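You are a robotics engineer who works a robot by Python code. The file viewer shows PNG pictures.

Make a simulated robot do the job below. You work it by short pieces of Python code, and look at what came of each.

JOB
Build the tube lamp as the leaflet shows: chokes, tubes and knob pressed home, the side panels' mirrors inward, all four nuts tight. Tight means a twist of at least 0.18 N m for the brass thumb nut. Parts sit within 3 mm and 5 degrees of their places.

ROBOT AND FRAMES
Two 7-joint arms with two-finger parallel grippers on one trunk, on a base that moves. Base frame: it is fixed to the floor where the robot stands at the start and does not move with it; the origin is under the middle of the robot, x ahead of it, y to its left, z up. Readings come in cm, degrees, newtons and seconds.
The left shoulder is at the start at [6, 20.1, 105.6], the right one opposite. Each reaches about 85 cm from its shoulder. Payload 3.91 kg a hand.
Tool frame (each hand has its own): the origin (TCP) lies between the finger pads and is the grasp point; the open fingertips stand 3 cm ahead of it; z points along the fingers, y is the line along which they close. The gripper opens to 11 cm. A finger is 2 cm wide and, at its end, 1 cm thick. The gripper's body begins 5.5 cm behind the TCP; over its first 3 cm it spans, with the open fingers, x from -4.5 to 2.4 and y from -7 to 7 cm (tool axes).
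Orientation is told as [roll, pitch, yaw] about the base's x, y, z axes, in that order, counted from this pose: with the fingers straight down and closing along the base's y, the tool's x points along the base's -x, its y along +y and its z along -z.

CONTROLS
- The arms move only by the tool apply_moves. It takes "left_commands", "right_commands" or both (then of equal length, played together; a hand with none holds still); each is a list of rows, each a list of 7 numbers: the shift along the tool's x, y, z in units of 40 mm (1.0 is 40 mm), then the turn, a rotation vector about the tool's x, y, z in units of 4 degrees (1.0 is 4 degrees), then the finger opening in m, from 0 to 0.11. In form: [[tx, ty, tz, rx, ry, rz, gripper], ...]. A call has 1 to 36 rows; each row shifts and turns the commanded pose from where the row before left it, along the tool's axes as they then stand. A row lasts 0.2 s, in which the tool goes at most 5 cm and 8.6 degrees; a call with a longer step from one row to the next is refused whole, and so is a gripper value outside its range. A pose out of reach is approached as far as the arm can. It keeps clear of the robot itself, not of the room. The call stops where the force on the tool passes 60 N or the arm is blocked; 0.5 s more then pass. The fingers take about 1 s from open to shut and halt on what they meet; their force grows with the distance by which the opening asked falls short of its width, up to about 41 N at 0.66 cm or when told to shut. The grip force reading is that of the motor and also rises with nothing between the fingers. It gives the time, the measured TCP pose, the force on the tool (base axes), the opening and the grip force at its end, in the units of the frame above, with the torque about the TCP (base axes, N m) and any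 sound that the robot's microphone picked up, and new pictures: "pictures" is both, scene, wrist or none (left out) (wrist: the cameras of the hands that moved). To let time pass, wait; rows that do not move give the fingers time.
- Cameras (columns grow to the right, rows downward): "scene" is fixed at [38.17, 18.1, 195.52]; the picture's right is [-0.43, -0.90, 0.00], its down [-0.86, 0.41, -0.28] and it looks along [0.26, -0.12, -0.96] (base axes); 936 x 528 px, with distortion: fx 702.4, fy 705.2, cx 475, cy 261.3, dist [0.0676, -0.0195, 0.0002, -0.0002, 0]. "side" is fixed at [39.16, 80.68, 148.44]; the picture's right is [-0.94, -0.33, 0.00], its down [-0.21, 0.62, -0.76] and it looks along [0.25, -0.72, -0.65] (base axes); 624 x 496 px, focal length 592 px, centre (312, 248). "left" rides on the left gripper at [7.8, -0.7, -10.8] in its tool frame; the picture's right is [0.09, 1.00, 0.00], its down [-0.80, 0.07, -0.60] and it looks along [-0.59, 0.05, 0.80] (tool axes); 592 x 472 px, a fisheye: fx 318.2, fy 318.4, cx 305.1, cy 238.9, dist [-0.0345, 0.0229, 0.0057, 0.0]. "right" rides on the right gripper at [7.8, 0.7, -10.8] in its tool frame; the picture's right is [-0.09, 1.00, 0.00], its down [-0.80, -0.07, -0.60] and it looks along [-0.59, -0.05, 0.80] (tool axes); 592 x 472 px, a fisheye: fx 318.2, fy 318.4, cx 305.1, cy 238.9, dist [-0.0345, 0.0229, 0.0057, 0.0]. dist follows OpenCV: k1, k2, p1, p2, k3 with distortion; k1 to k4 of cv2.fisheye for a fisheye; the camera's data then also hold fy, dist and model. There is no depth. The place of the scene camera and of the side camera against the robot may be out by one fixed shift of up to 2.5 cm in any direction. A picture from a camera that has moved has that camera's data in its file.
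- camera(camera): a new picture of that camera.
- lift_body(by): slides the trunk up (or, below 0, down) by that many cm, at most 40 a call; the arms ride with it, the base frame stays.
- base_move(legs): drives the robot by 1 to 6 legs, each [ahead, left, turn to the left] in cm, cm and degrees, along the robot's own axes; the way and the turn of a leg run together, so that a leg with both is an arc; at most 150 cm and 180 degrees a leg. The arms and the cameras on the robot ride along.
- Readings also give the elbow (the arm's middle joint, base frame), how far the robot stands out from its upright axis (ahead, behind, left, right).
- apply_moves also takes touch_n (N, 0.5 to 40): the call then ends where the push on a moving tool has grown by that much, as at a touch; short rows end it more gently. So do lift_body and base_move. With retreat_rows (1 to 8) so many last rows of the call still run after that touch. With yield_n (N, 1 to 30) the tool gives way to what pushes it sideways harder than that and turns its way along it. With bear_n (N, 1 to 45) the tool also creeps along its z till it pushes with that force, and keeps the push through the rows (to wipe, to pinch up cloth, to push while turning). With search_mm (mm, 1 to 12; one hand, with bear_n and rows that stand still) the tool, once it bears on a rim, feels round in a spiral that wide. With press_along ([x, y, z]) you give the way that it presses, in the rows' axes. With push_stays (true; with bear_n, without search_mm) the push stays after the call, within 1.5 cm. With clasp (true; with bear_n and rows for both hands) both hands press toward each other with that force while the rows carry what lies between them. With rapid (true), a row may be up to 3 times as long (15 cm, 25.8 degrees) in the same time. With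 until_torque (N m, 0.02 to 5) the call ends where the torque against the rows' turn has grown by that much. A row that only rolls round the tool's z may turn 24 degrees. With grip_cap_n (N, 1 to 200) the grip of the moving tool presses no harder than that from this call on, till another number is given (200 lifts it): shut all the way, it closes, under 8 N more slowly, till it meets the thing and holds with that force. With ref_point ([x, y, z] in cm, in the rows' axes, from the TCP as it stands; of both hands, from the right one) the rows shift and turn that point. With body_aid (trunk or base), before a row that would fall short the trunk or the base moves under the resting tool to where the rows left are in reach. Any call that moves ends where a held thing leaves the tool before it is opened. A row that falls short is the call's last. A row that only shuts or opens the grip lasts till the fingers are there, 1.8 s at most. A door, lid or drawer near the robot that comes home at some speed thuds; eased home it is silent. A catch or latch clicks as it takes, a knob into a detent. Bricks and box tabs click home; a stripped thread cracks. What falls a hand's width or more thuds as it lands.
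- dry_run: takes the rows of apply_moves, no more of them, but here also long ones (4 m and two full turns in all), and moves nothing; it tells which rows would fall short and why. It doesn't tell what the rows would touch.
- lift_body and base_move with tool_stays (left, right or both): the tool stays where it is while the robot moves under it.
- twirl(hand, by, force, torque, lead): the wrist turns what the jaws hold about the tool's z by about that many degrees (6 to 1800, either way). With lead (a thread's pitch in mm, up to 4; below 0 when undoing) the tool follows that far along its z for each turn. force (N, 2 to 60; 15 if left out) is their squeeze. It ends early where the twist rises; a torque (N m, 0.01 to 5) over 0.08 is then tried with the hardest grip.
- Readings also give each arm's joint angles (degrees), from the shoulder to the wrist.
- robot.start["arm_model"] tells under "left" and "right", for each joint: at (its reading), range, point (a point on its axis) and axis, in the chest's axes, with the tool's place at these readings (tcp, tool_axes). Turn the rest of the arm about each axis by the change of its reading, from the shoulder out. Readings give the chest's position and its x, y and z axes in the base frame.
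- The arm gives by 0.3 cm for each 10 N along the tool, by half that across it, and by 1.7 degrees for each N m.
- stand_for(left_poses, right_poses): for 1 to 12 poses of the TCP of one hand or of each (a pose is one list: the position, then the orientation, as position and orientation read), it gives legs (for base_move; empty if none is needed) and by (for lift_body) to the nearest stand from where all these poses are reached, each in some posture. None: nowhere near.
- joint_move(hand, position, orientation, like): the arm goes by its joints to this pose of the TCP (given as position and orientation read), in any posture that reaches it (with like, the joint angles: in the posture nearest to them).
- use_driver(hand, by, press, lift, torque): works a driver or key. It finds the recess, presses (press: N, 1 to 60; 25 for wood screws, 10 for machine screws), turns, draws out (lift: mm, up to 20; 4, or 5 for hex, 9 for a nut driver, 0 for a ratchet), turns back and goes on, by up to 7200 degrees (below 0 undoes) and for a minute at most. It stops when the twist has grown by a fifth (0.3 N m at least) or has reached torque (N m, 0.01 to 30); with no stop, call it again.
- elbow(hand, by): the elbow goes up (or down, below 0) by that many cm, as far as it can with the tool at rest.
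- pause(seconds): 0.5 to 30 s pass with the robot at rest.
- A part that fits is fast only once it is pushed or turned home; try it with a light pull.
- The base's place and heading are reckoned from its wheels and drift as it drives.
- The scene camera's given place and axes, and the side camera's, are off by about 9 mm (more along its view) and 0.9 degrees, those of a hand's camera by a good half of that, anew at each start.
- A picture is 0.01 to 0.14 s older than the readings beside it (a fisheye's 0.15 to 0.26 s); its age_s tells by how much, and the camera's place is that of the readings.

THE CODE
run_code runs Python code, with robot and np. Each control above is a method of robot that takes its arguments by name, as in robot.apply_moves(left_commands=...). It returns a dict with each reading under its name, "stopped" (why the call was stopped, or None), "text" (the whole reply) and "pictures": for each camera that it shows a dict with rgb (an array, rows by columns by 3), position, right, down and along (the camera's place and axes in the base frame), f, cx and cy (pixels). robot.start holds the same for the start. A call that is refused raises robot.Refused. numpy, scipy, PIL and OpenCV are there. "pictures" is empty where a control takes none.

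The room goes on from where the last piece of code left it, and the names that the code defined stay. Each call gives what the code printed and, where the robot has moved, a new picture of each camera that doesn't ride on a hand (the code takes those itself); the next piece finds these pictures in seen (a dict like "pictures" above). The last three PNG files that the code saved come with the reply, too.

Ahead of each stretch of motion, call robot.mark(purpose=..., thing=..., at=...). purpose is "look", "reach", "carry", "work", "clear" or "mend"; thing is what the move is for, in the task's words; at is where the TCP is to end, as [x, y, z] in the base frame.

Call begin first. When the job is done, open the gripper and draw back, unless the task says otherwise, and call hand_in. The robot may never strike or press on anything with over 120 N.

Request:
begin()

```text
The code runs in /workdir/runs/start0.
time: 0.0
left_position: [42.31, 33.43, 116.31]
left_orientation: [0.0, 0.1, 0.0]
left_ft_force: [-0.4, 0.2, 0.4]
left_wrist_torque: [0.02, 0.01, -0.02]
left_finger_gap: 11.0
left_gripper_force: 0.0
left_joint angles: [3.2, 8.7, 0.7, 80.5, -20.1, 89.9, -2.6]
left_elbow: [11.02, 31.76, 136.68]
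right_position: [37.03, -7.07, 117.36]
right_orientation: [0.0, 0.1, 0.0]
right_ft_force: [-0.4, 0.7, 0.1]
right_wrist_torque: [0.0, 0.0, -0.01]
right_finger_gap: 11.03
right_gripper_force: 0.0
right_joint angles: [-30.1, 14.2, 8.5, 88.8, -17.6, 90.0, 40.6]
right_elbow: [13.42, -27.22, 137.84]
trunk travel left (down, up): [-50.0, 9.0]
robot x, y, heading: [-0.21, -0.04, 0.2]
stands out: [46.9, 28.7, 40.3, 34.9]
chest position: [0.15, 0.01, 105.51]
chest axes: [[1.0, 0.0, -0.0014], [0.0, 1.0, -0.0005], [0.0014, 0.0005, 1.0]]
at 0 s; pictures: scene, side
```

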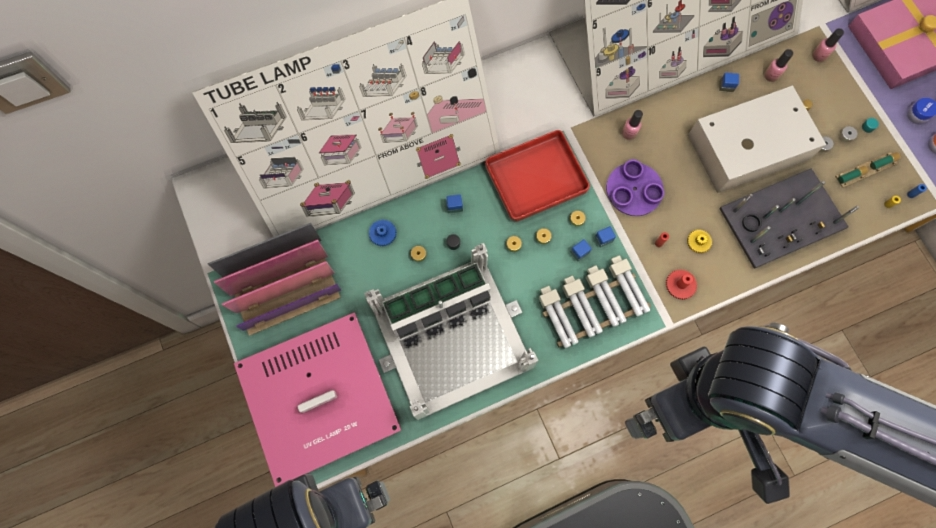

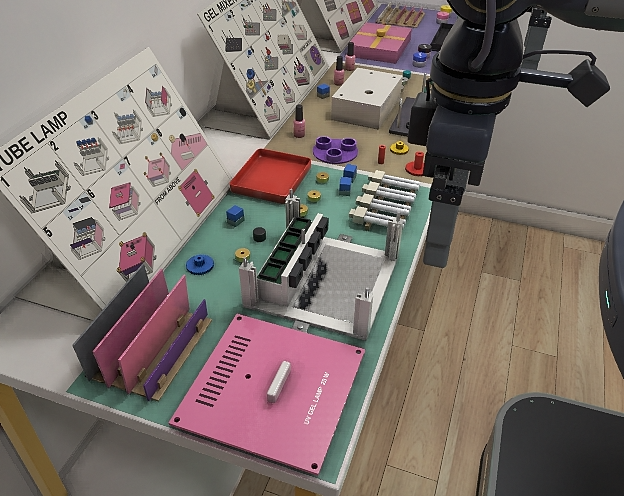

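```python
from PIL import Image
import cv2, os
print(robot.start.keys())
for k,v in robot.start['pictures'].items():
    print(k,{a:(b if a!='rgb' else b.shape) for a,b in v.items()})
def save(img,name,box=None,s=1):
    im=Image.fromarray(img)
    if box: im=im.crop(box)
    im=im.resize((int(im.width*s),int(im.height*s)),Image.LANCZOS)
    im.save(name)
P0=robot.start['pictures']
save(P0['scene']['rgb'],'a.png',(185,0,515,240),4.5)
save(P0['scene']['rgb'],'b.png',(200,170,680,490),3)
save(P0['side']['rgb'],'c.png',(0,40,440,496),3)
print(robot.start['arm_model'])
print(os.getcwd())
```

```text
dict_keys(['stopped', 'text', 'time', 'left_position', 'left_orientation', 'left_ft_force', 'left_wrist_torque', 'left_finger_gap', 'left_gripper_force', 'left_joint angles', 'left_elbow', 'right_position', 'right_orientation', 'right_ft_force', 'right_wrist_torque', 'right_finger_gap', 'right_gripper_force', 'right_joint angles', 'right_elbow', 'trunk travel left (down, up)', 'robot x, y, heading', 'stands out', 'chest position', 'chest axes', 'pictures', 'arm_model'])
scene {'position': array([ 38.17,  18.1 , 195.52]), 'right': array([-0.4321, -0.9018,  0.    ]), 'down': array([-0.8646,  0.4142, -0.2843]), 'along': array([ 0.2564, -0.1228, -0.9587]), 'f': 702.4, 'cx': 475.0, 'cy': 261.3, 'fy': 705.2, 'dist': array([ 0.0676, -0.0195,  0.0002, -0.0002,  0.    ]), 'model': 'radial', 'age_s': 0.078, 'rgb': (528, 936, 3)}
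right {'position': array([ 29.16,  -6.26, 128.16]), 'right': array([ 0.0877,  0.9961, -0.0017]), 'down': array([ 0.802 , -0.0696,  0.5933]), 'along': array([ 0.5909, -0.0535, -0.805 ]), 'f': 318.2, 'cx': 305.1, 'cy': 238.9, 'fy': 318.4, 'dist': array([-0.0345,  0.0229,  0.0057,  0.    ]), 'model': 'fisheye', 'age_s': 0.237, 'rgb': (472, 592, 3)}
left {'position': array([ 34.78,  32.59, 127.24]), 'right': array([-0.0879,  0.9961, -0.0021]), 'down': array([0.8013, 0.0721, 0.594 ]), 'along': array([ 0.5918,  0.0505, -0.8045]), 'f': 318.2, 'cx': 305.1, 'cy': 238.9, 'fy': 318.4, 'dist': array([-0.0345,  0.0229,  0.0057,  0.    ]), 'model': 'fisheye', 'age_s': 0.181, 'rgb': (472, 592, 3)}
side {'position': array([ 39.16,  80.68, 148.44]), 'right': array([-0.945 , -0.3271,  0.    ]), 'down': array([-0.2133,  0.6164, -0.758 ]), 'along': array([ 0.2479, -0.7163, -0.6522]), 'f': 592.1, 'cx': 312.0, 'cy': 248.0, 'age_s': 0.093, 'rgb': (496, 624, 3)}
{'left': {'at': [3.19, 8.66, 0.75, 80.5, -20.15, 89.93, -2.6], 'range': [[-129.0, 129.0], [-84.0, 118.0], [-147.0, 147.0], [2.0, 152.0], [-164.0, 164.0], [-115.0, 115.0], [-172.0, 172.0]], 'point': [[5.87, 14.58, -15.08], [5.85, 20.09, 0.04], [7.36, 23.6, 9.43], [10.89, 31.8, 31.35], [20.86, 32.25, 31.35], [42.06, 33.21, 31.36], [42.07, 33.21, 24.36]], 'axis': [[-0.0013, 0.3424, 0.9396], [-0.0552, 0.9381, -0.342], [-0.149, -0.3464, -0.9262], [-0.0424, 0.938, -0.344], [-0.999, -0.0453, -0.0006], [-0.0453, 0.999, 0.0004], [-0.0018, -0.0005, 1.0]], 'slides': [False, False, False, False, False, False, False], 'tcp': [42.09, 33.22, 10.86], 'tool_axes': [[-1.0, 0.0, -0.0018], [0.0, 1.0, 0.0005], [0.0018, 0.0005, -1.0]]}, 'right': {'at': [-30.15, 14.22, 8.49, 88.79, -17.63, 90.02, 40.6], 'range': [[-129.0, 129.0], [-84.0, 118.0], [-147.0, 147.0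], [2.0, 152.0], [-164.0, 164.0], [-115.0, 115.0], [-172.0, 172.0]], 'point': [[5.87, -14.67, -15.1], [5.85, -20.19, 0.02], [7.99, -22.39, 9.68], [12.99, -27.53, 32.24], [20.57, -21.03, 32.26], [36.68, -7.23, 32.3], [36.69, -7.22, 25.3]], 'axis': [[0.0013, 0.3434, -0.9392], [-0.5026, 0.8122, 0.2962], [0.2111, -0.217, 0.9531], [-0.6208, 0.7234, 0.3022], [0.7593, 0.6507, 0.0022], [-0.6507, 0.7593, -0.0007], [0.0018, 0.0007, -1.0]], 'slides': [False, False, False, False, False, False, False], 'tcp': [36.71, -7.21, 11.8], 'tool_axes': [[-1.0, 0.0, -0.0018], [0.0, 1.0, 0.0007], [0.0018, 0.0007, -1.0]]}}
/workdir/runs/start0
at 0 s; pictures: a.png, b.png, c.png
```

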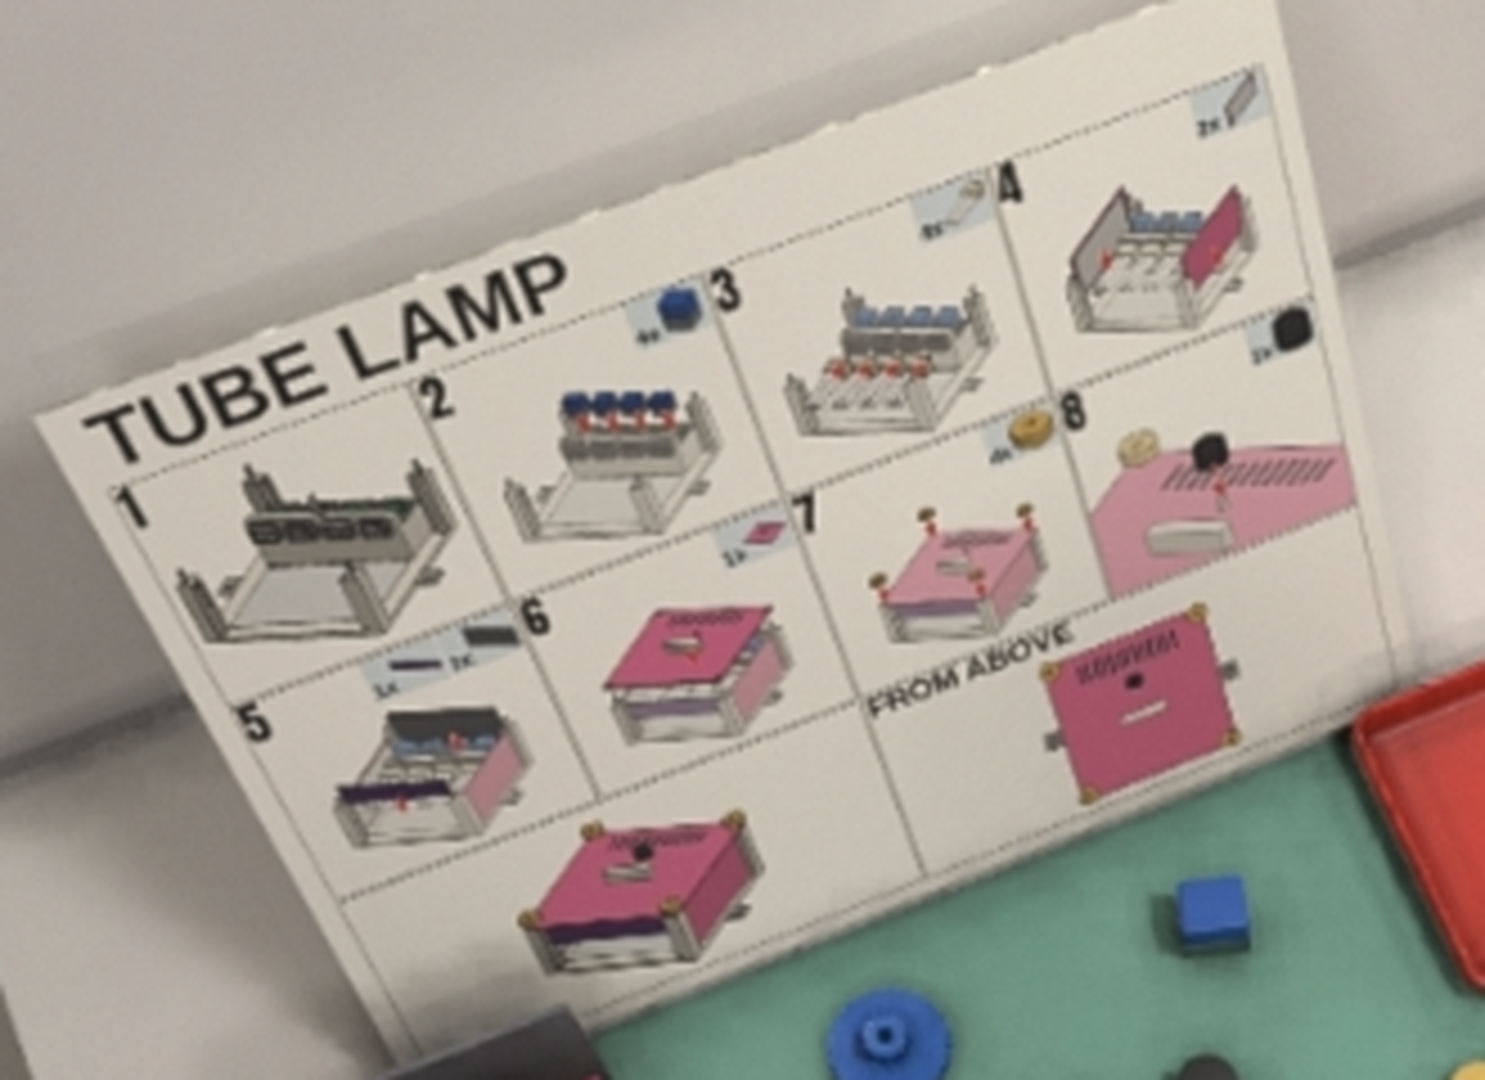

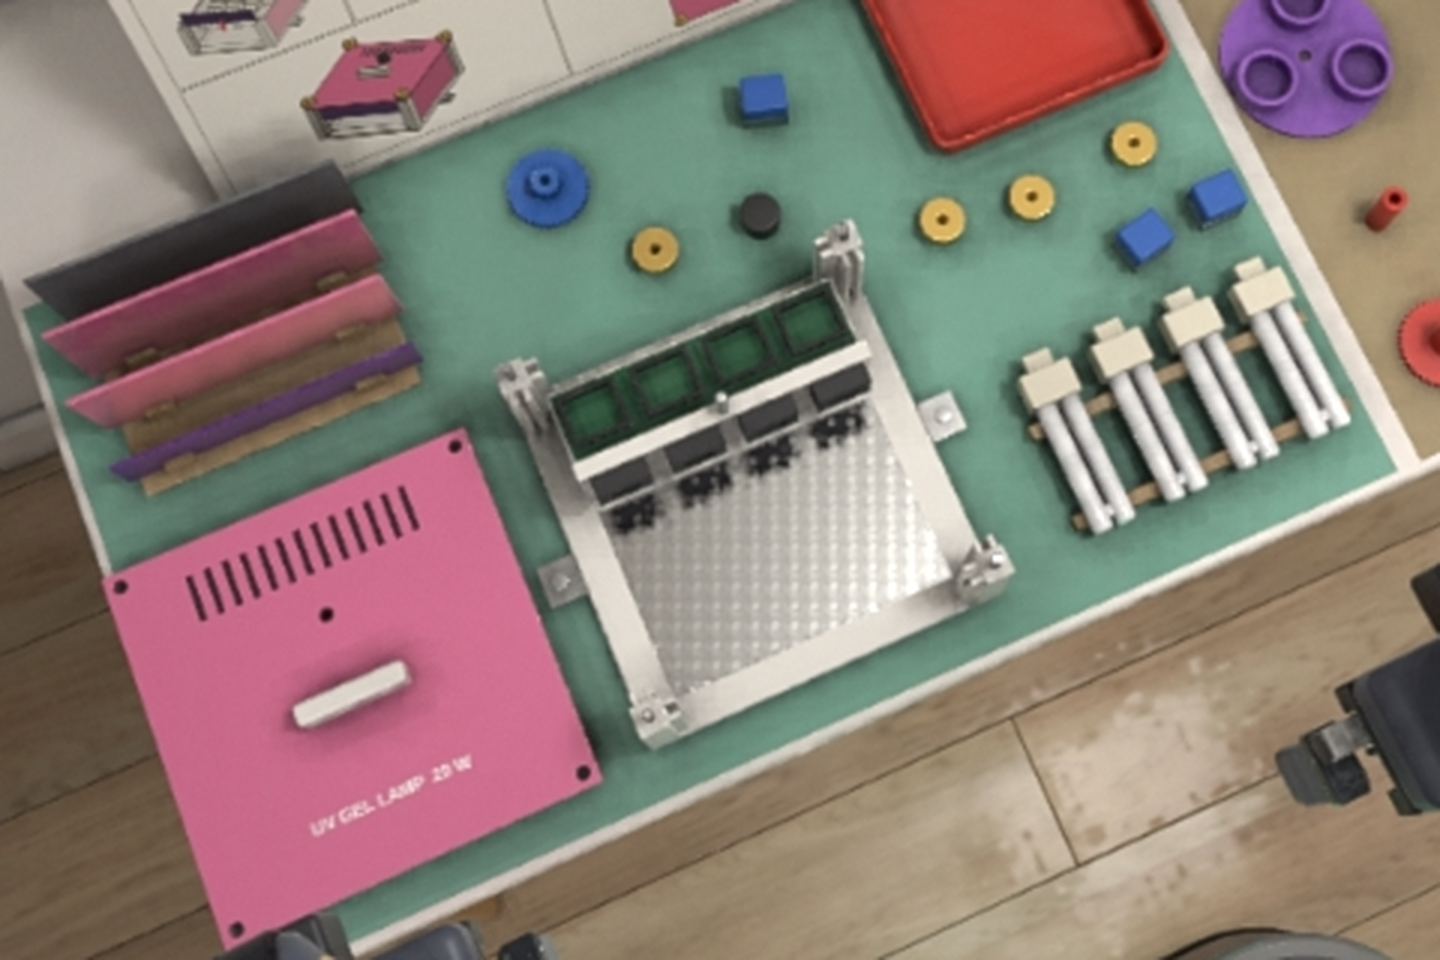

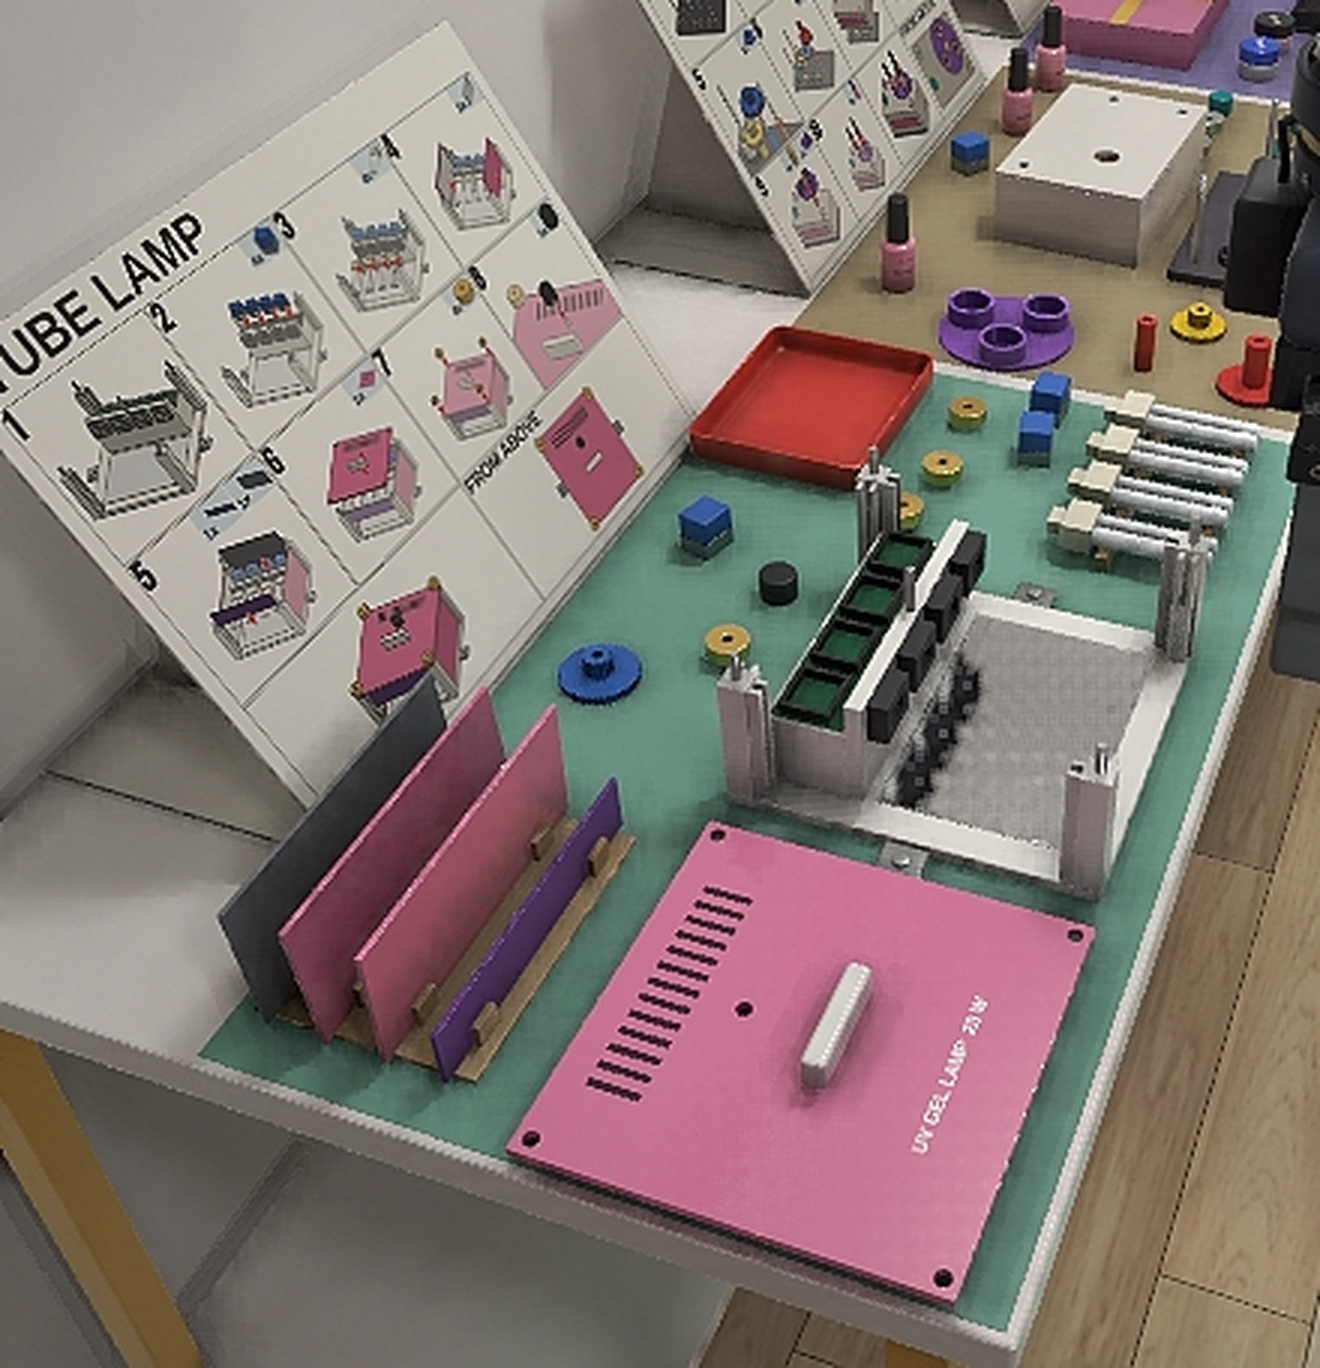

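```python
save(P0['left']['rgb'],'a.png',None,2.5)
save(P0['right']['rgb'],'b.png',None,2.5)
save(P0['scene']['rgb'],'c.png',(560,0,936,330),4)
```

```text
at 0 s; pictures: a.png, b.png, c.png
```

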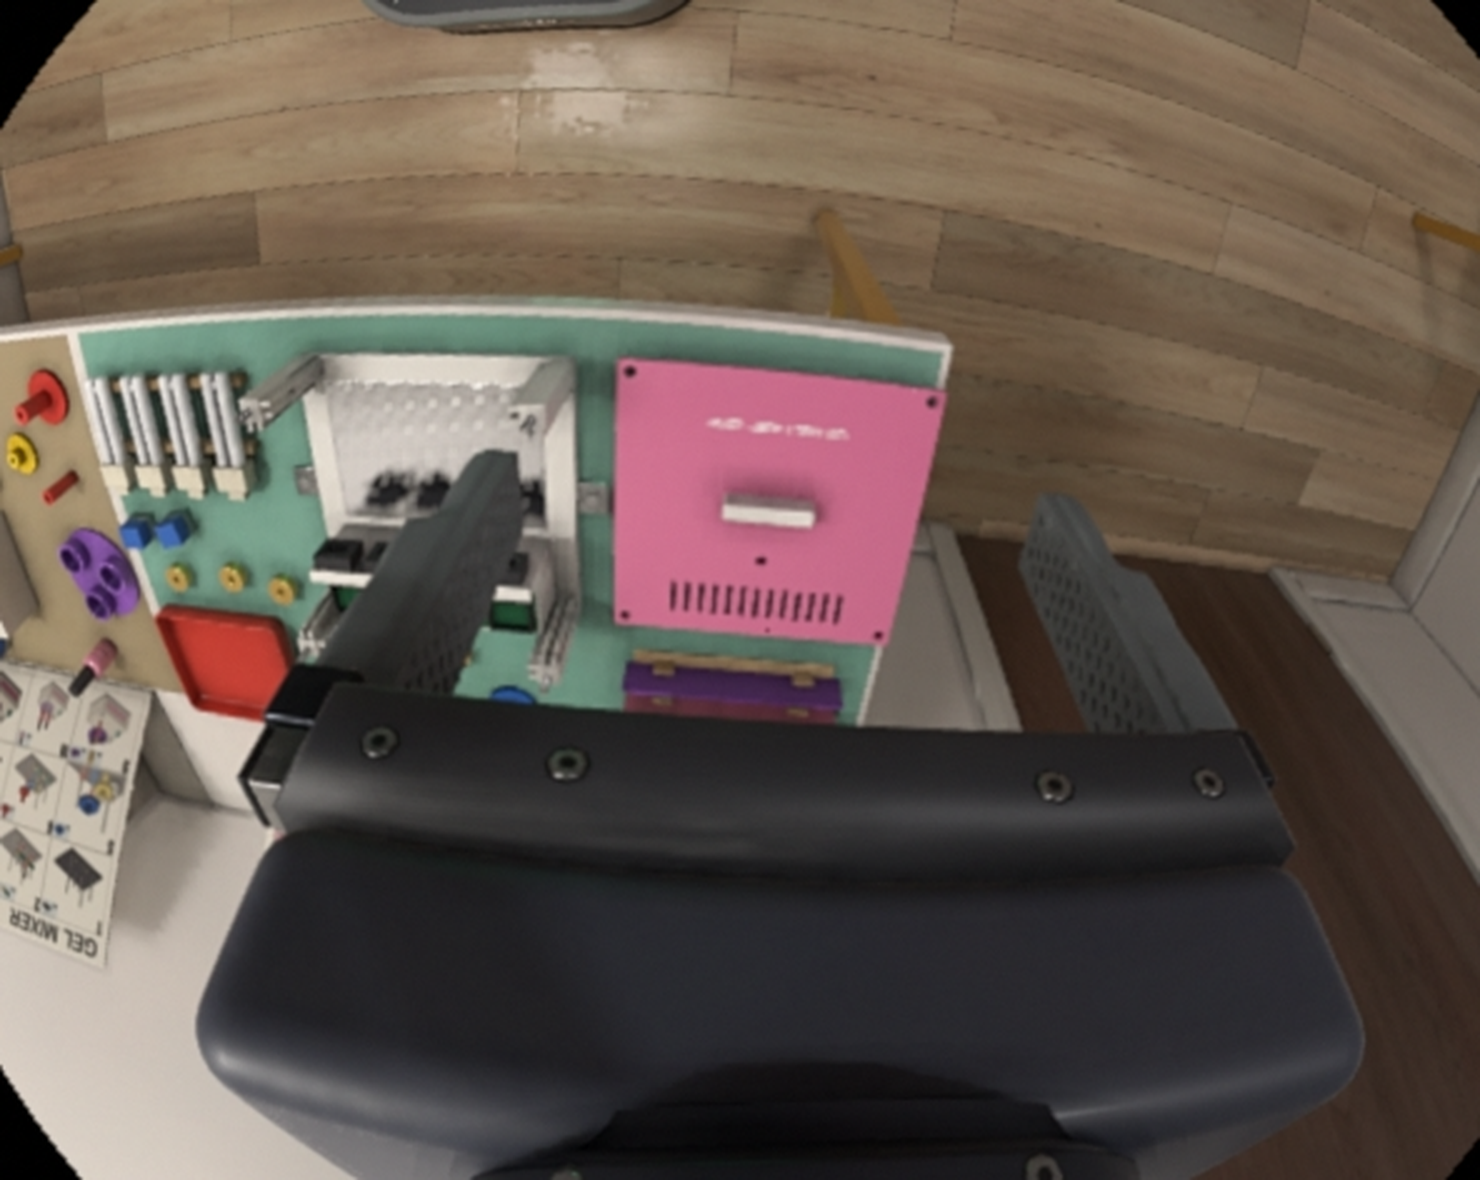

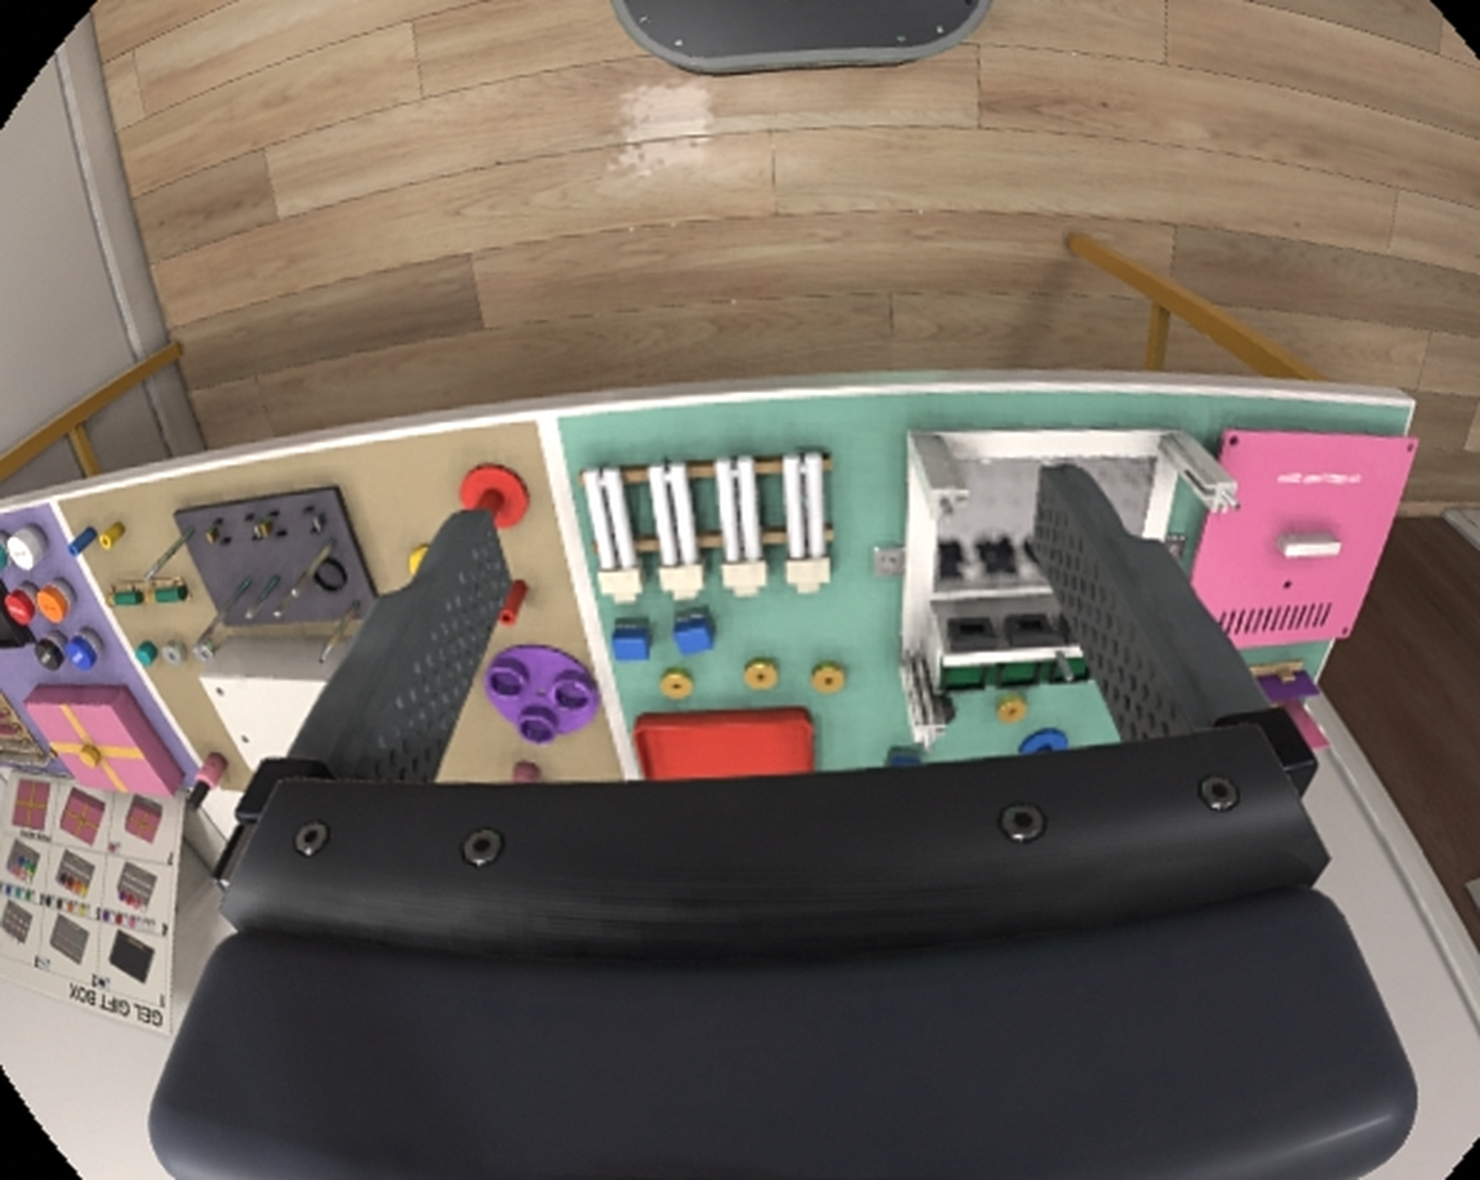

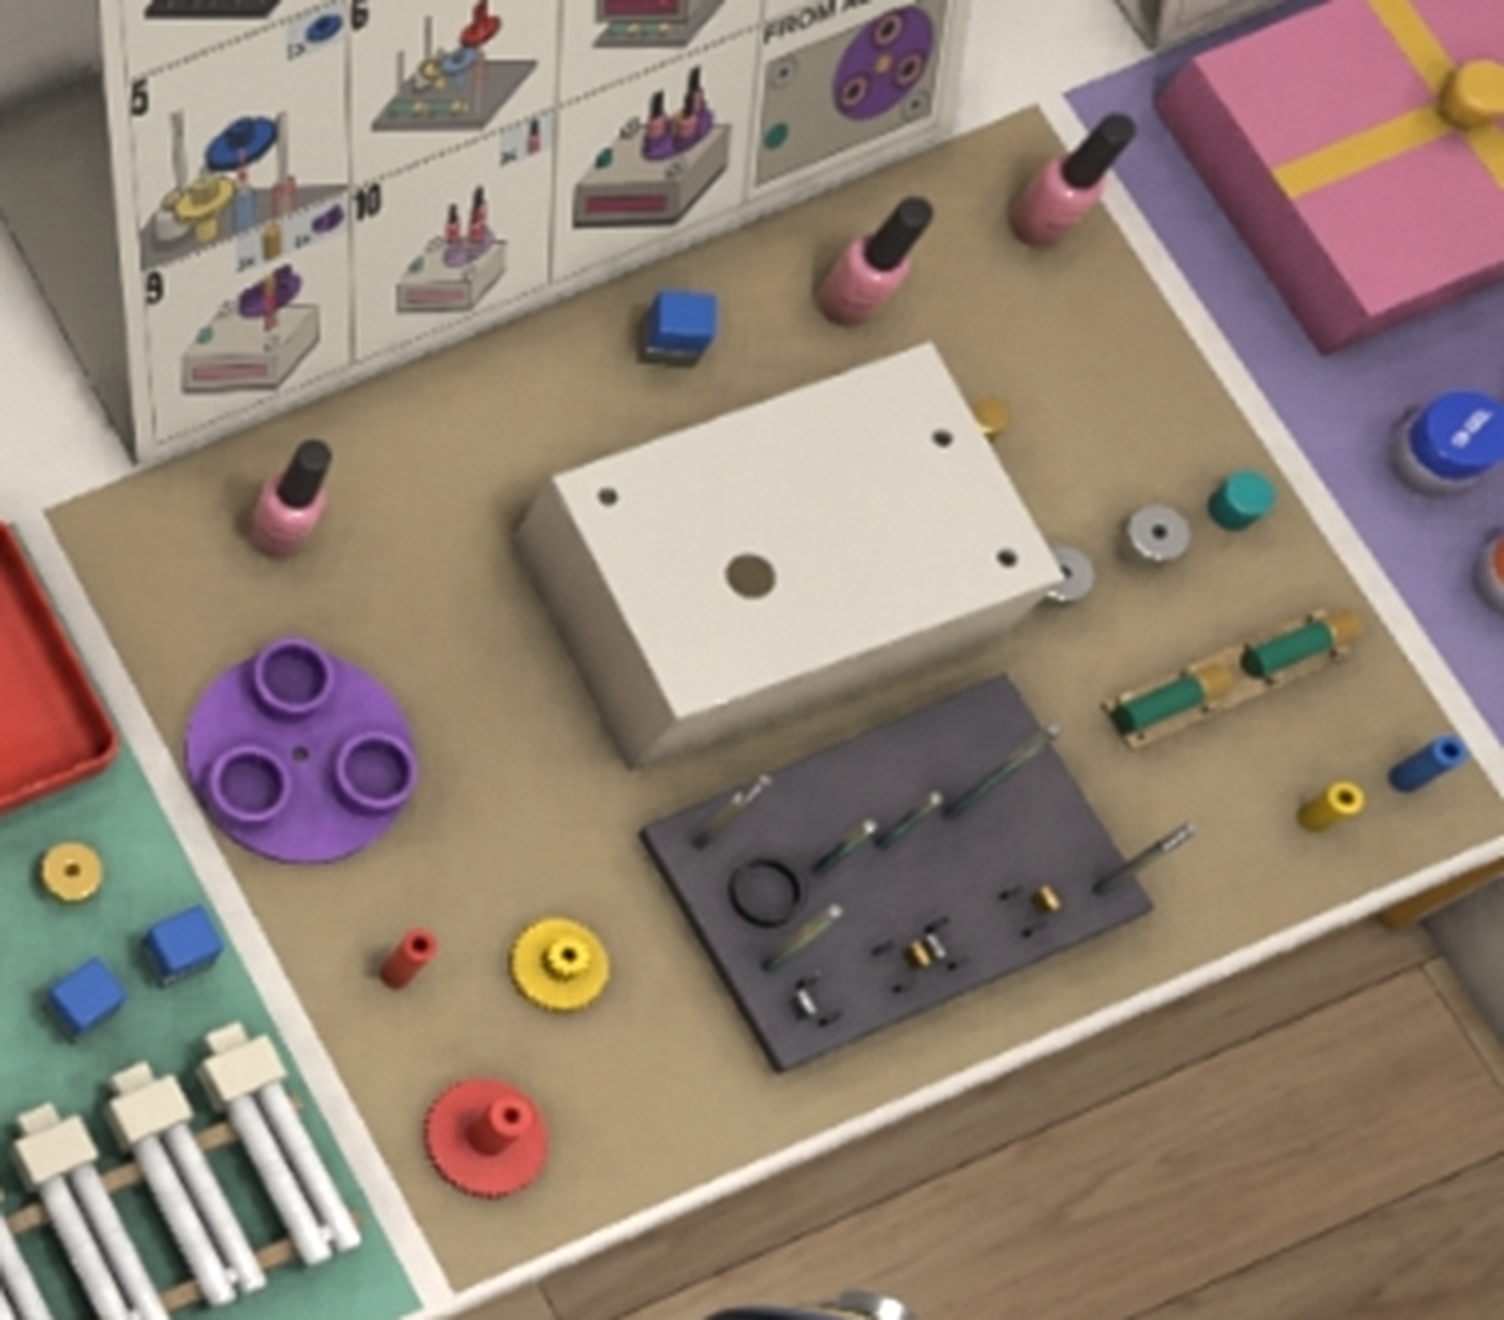

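```python
import time
lib='''
import numpy as np, cv2
from PIL import Image, ImageDraw
from scipy.spatial.transform import Rotation as Rot
from scipy.optimize import least_squares
def camR(c): return np.array([c['right'],c['down'],c['along']],float)
def _orth(R):
    u,s,vt=np.linalg.svd(R); return u@vt
def proj(c,P):
    P=np.atleast_2d(np.array(P,float))
    X=(P-c['position'])@camR(c).T
    f=c['f'];fy=c.get('fy',f)
    m=c.get('model')
    if m=='fisheye':
        r=np.hypot(X[:,0],X[:,1]); th=np.arctan2(r,X[:,2]); k=c['dist']
        td=th*(1+k[0]*th**2+k[1]*th**4+k[2]*th**6+k[3]*th**8)
        s=td/np.maximum(r,1e-9)
        x=X[:,0]*s;y=X[:,1]*s
    else:
        x=X[:,0]/X[:,2];y=X[:,1]/X[:,2]
        if m=='radial':
            k1,k2,p1,p2,k3=c['dist'];r2=x*x+y*y
            d=1+k1*r2+k2*r2**2+k3*r2**3
            x,y=x*d+2*p1*x*y+p2*(r2+2*x*x), y*d+p1*(r2+2*y*y)+2*p2*x*y
    return np.stack([f*x+c['cx'],fy*y+c['cy']],1)
def ray(c,uv):
    uv=np.atleast_2d(np.array(uv,float))
    f=c['f'];fy=c.get('fy',f);m=c.get('model')
    x=(uv[:,0]-c['cx'])/f;y=(uv[:,1]-c['cy'])/fy
    if m=='fisheye':
        td=np.hypot(x,y);th=td.copy();k=c['dist']
        for i in range(20):
            th=td/(1+k[0]*th**2+k[1]*th**4+k[2]*th**6+k[3]*th**8)
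        s=np.sin(th)/np.maximum(td,1e-9)
        d=np.stack([x*s,y*s,np.cos(th)],1)
    else:
        if m=='radial':
            k1,k2,p1,p2,k3=c['dist'];x0,y0=x.copy(),y.copy()
            for i in range(20):
                r2=x*x+y*y;dd=1+k1*r2+k2*r2**2+k3*r2**3
                x,y=(x0-2*p1*x*y-p2*(r2+2*x*x))/dd,(y0-p1*(r2+2*y*y)-2*p2*x*y)/dd
        d=np.stack([x,y,np.ones_like(x)],1)
    d=d@camR(c)
    return d/np.linalg.norm(d,axis=1,keepdims=True)
def onz(c,uv,z):
    d=ray(c,uv);t=(z-c['position'][2])/d[:,2]
    return c['position']+d*t[:,None]
def onplane(c,uv,p0,n):
    d=ray(c,uv);n=np.array(n,float);t=((np.array(p0)-c['position'])@n)/(d@n)
    return c['position']+d*t[:,None]
def tri(obs):
    A=np.zeros((3,3));b=np.zeros(3)
    for c,uv in obs:
        d=ray(c,uv)[0];M=np.eye(3)-np.outer(d,d);A+=M;b+=M@c['position']
    p=np.linalg.solve(A,b)
    return p,[np.round(proj(c,p)[0]-np.array(uv),1) for c,uv in obs]
def zoom(img,name,box=None,s=4,grid=10,pts=None,lines=None,gamma=1.0):
    img=np.asarray(img)
    if box is None: box=(0,0,img.shape[1],img.shape[0])
    x0,y0,x1,y1=[int(b) for b in box]
    W,H=int((x1-x0)*s),int((y1-y0)*s)
    M=np.array([[s,0,(0.5-x0)*s-0.5],[0,s,(0.5-y0)*s-0.5]],float)
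    a=cv2.warpAffine(img.astype(np.float32),M,(W,H),flags=cv2.INTER_CUBIC)
    a=np.clip(a,0,255)
    if gamma!=1: a=255*(a/255)**gamma
    im=Image.fromarray(a.astype(np.uint8));d=ImageDraw.Draw(im)
    T=lambda p:((p[0]-x0+0.5)*s-0.5,(p[1]-y0+0.5)*s-0.5)
    if grid:
        for x in range(-(-x0//grid)*grid,x1,grid):
            u=T((x,0))[0];d.line([u,0,u,8],fill=(255,255,0));d.text((u+2,8),str(x),fill=(255,255,0))
            for y in range(-(-y0//grid)*grid,y1,grid):
                v=T((x,y))[1];d.point([(u,v),(u+1,v),(u,v+1),(u-1,v),(u,v-1)],fill=(255,255,0))
        for y in range(-(-y0//grid)*grid,y1,grid):
            v=T((0,y))[1];d.line([0,v,8,v],fill=(255,255,0));d.text((10,v-5),str(y),fill=(255,255,0))
    if pts is not None:
        for p in pts:
            u,v=T(p);d.line([u-5,v,u+5,v],fill=(255,0,0));d.line([u,v-5,u,v+5],fill=(255,0,0))
    if lines is not None:
        for l in lines:
            d.line([T(p) for p in l],fill=(255,0,0))
    if name: im.save(name)
    return im
R0=np.diag([-1.,1,-1])
def rpy2R(o): return Rot.from_euler('xyz',o,degrees=True).as_matrix()@R0
def R2rpy(R): return Rot.from_matrix(R@R0.T).as_euler('xyz',degrees=True)
'''
open('lib.py','w').write(lib)
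exec(lib)
def avgcam(name,n=6):
    acc=None
    for i in range(n):
        r=robot.camera(camera=name)
        c=r['pictures'][name]
        acc=c['rgb'].astype(np.float32) if acc is None else acc+c['rgb']
    c=dict(c);c['rgb']=acc/n
    return c,r
t=time.time()
A0={}
for n in ['scene','side','left','right']:
    A0[n],r=avgcam(n,8)
print(time.time()-t, r['text'])
zoom(A0['scene']['rgb'],'a.png',(350,225,560,430),7)
zoom(A0['side']['rgb'],'b.png',(225,175,425,355),7)
zoom(A0['scene']['rgb'],'c.png',(195,10,500,235),5,grid=0)
```

```text
27.31084442138672 taken
at 0 s; pictures: a.png, b.png, c.png
```

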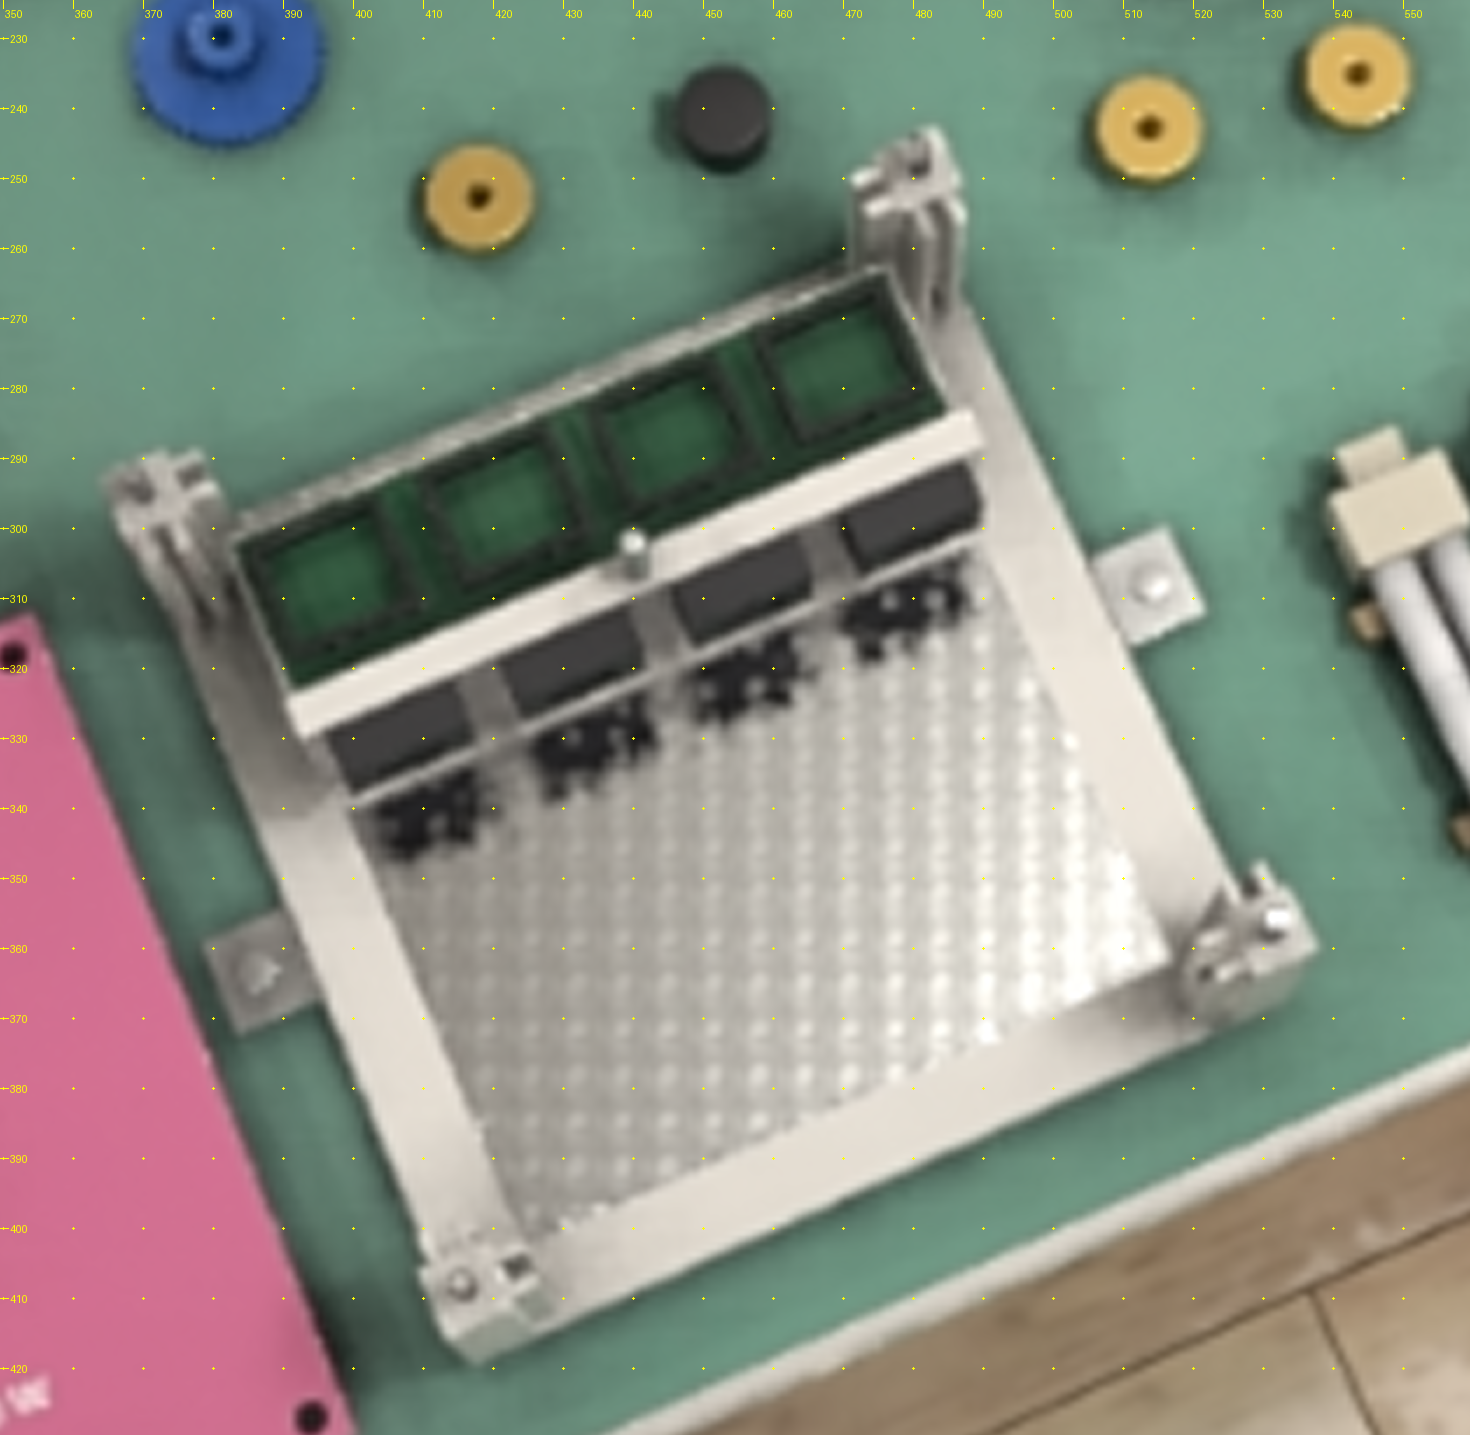

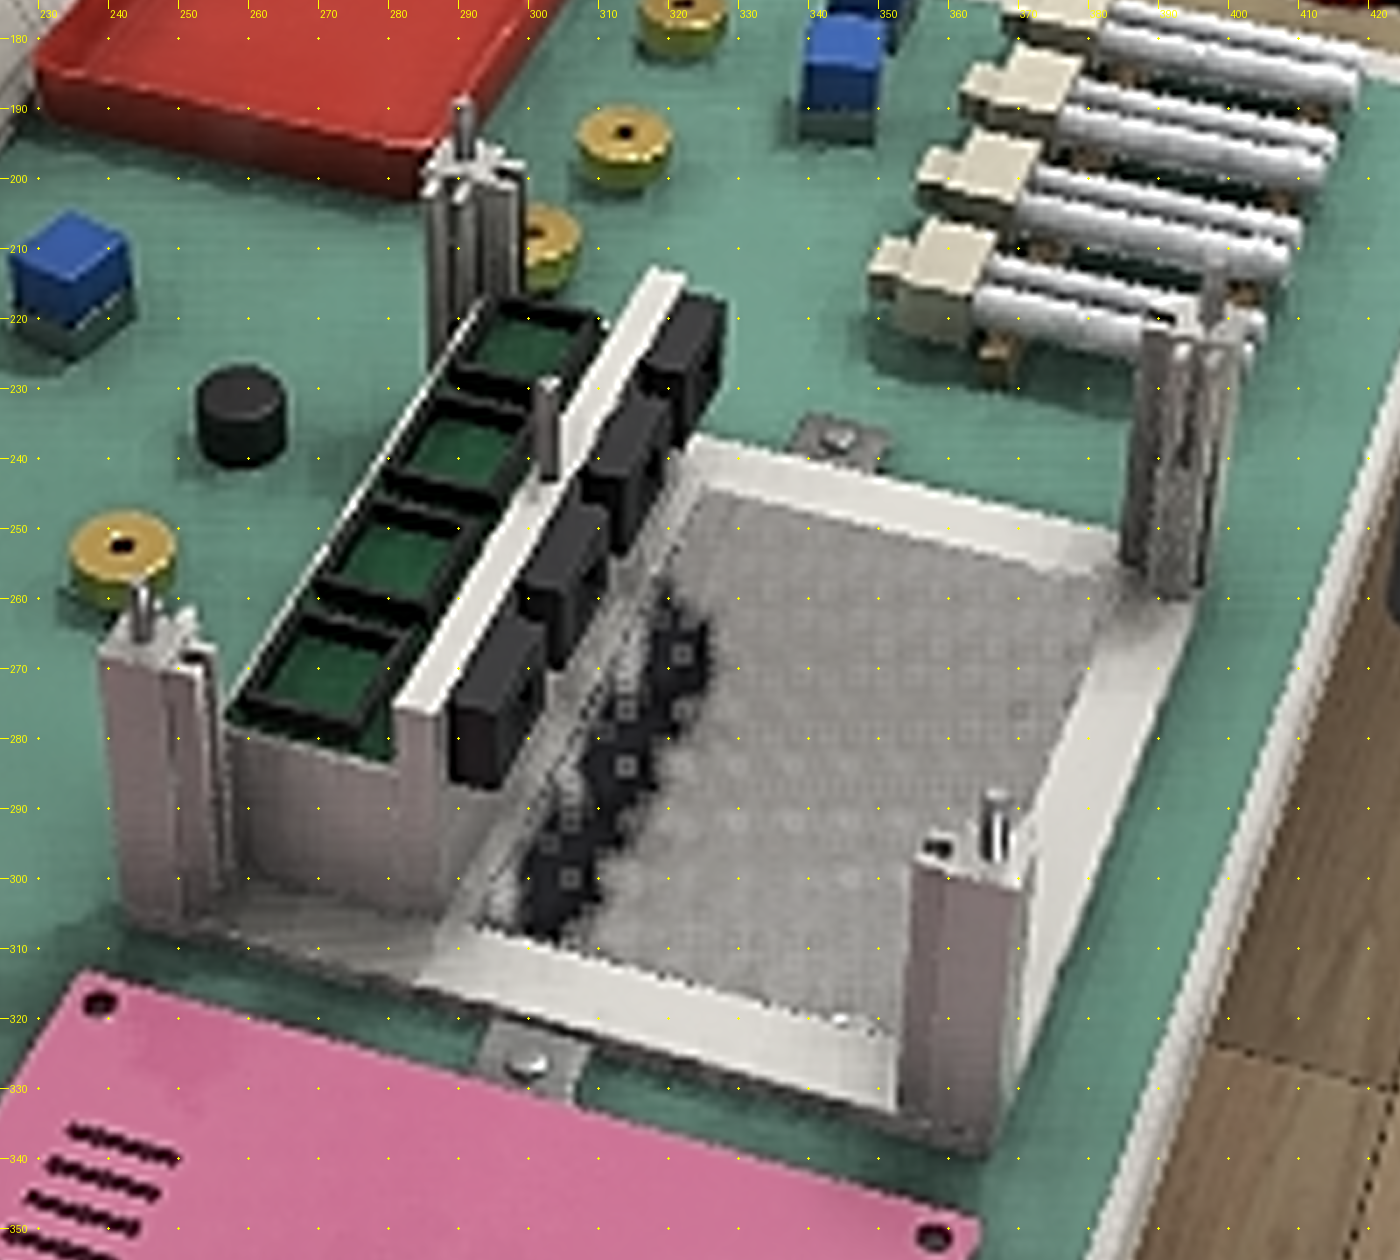

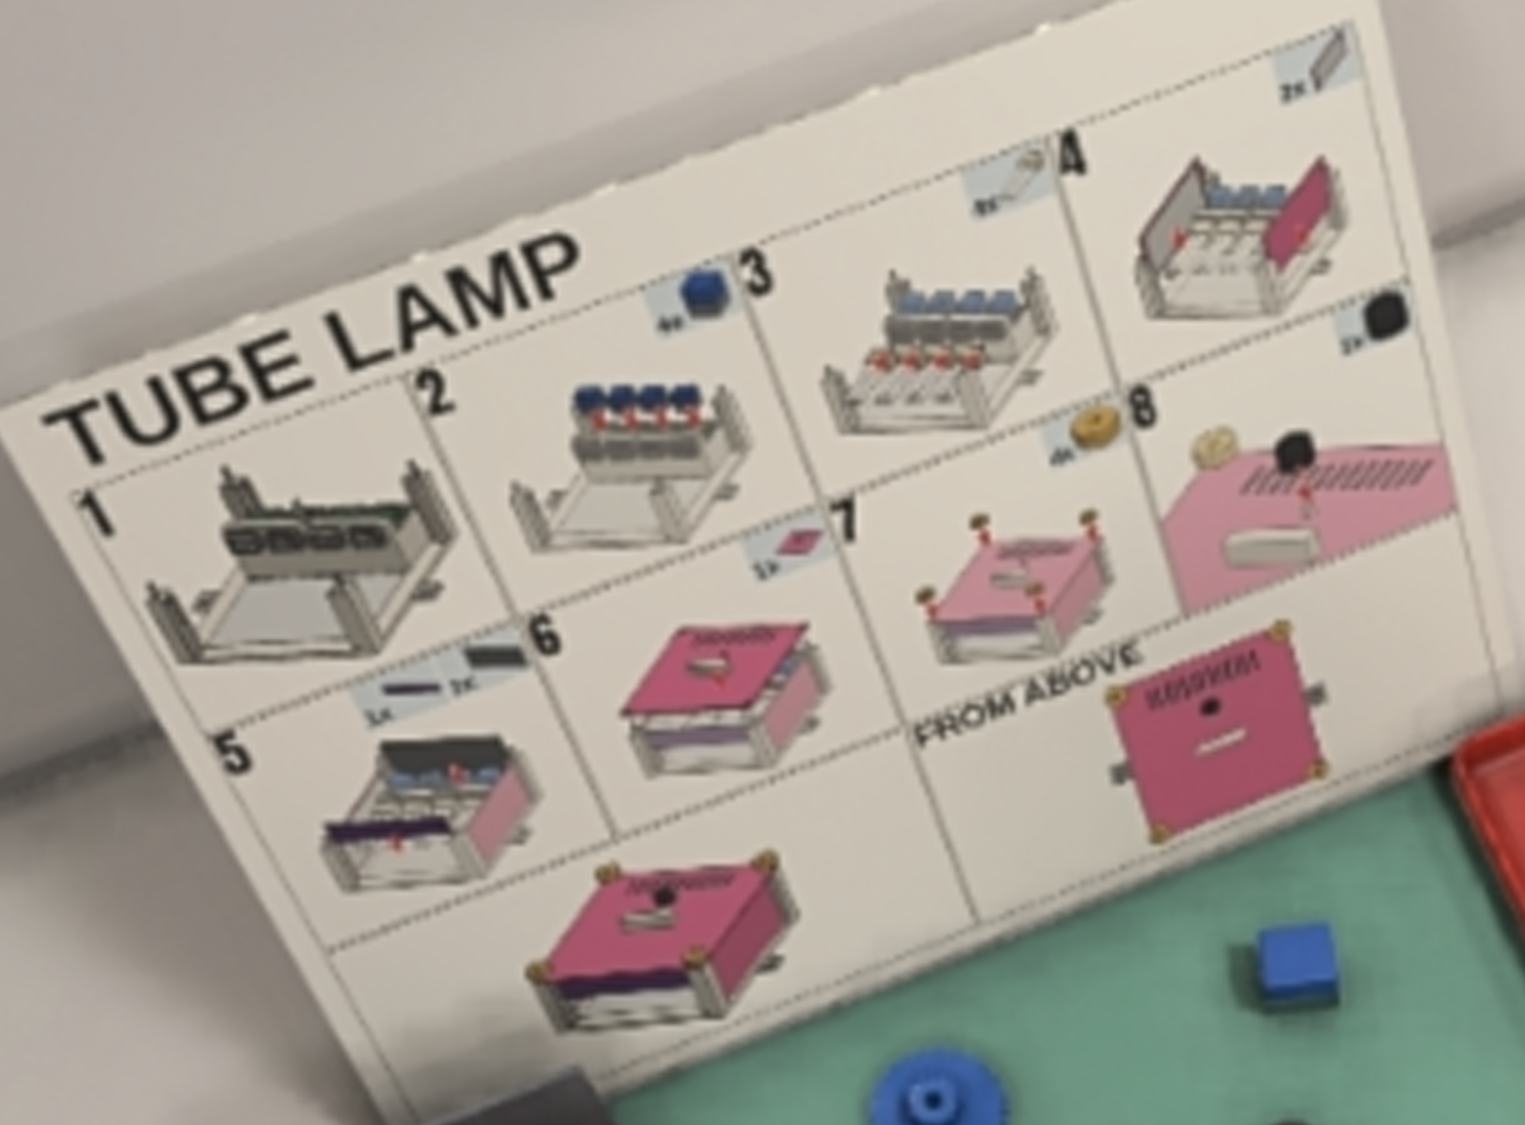

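```python
zoom(A0['left']['rgb'],'a.png',(20,125,220,305),7)
zoom(A0['left']['rgb'],'b.png',(195,125,395,305),7)
zoom(A0['right']['rgb'],'c.png',(220,160,420,320),7)
```

```text
at 0 s; pictures: a.png, b.png, c.png
```

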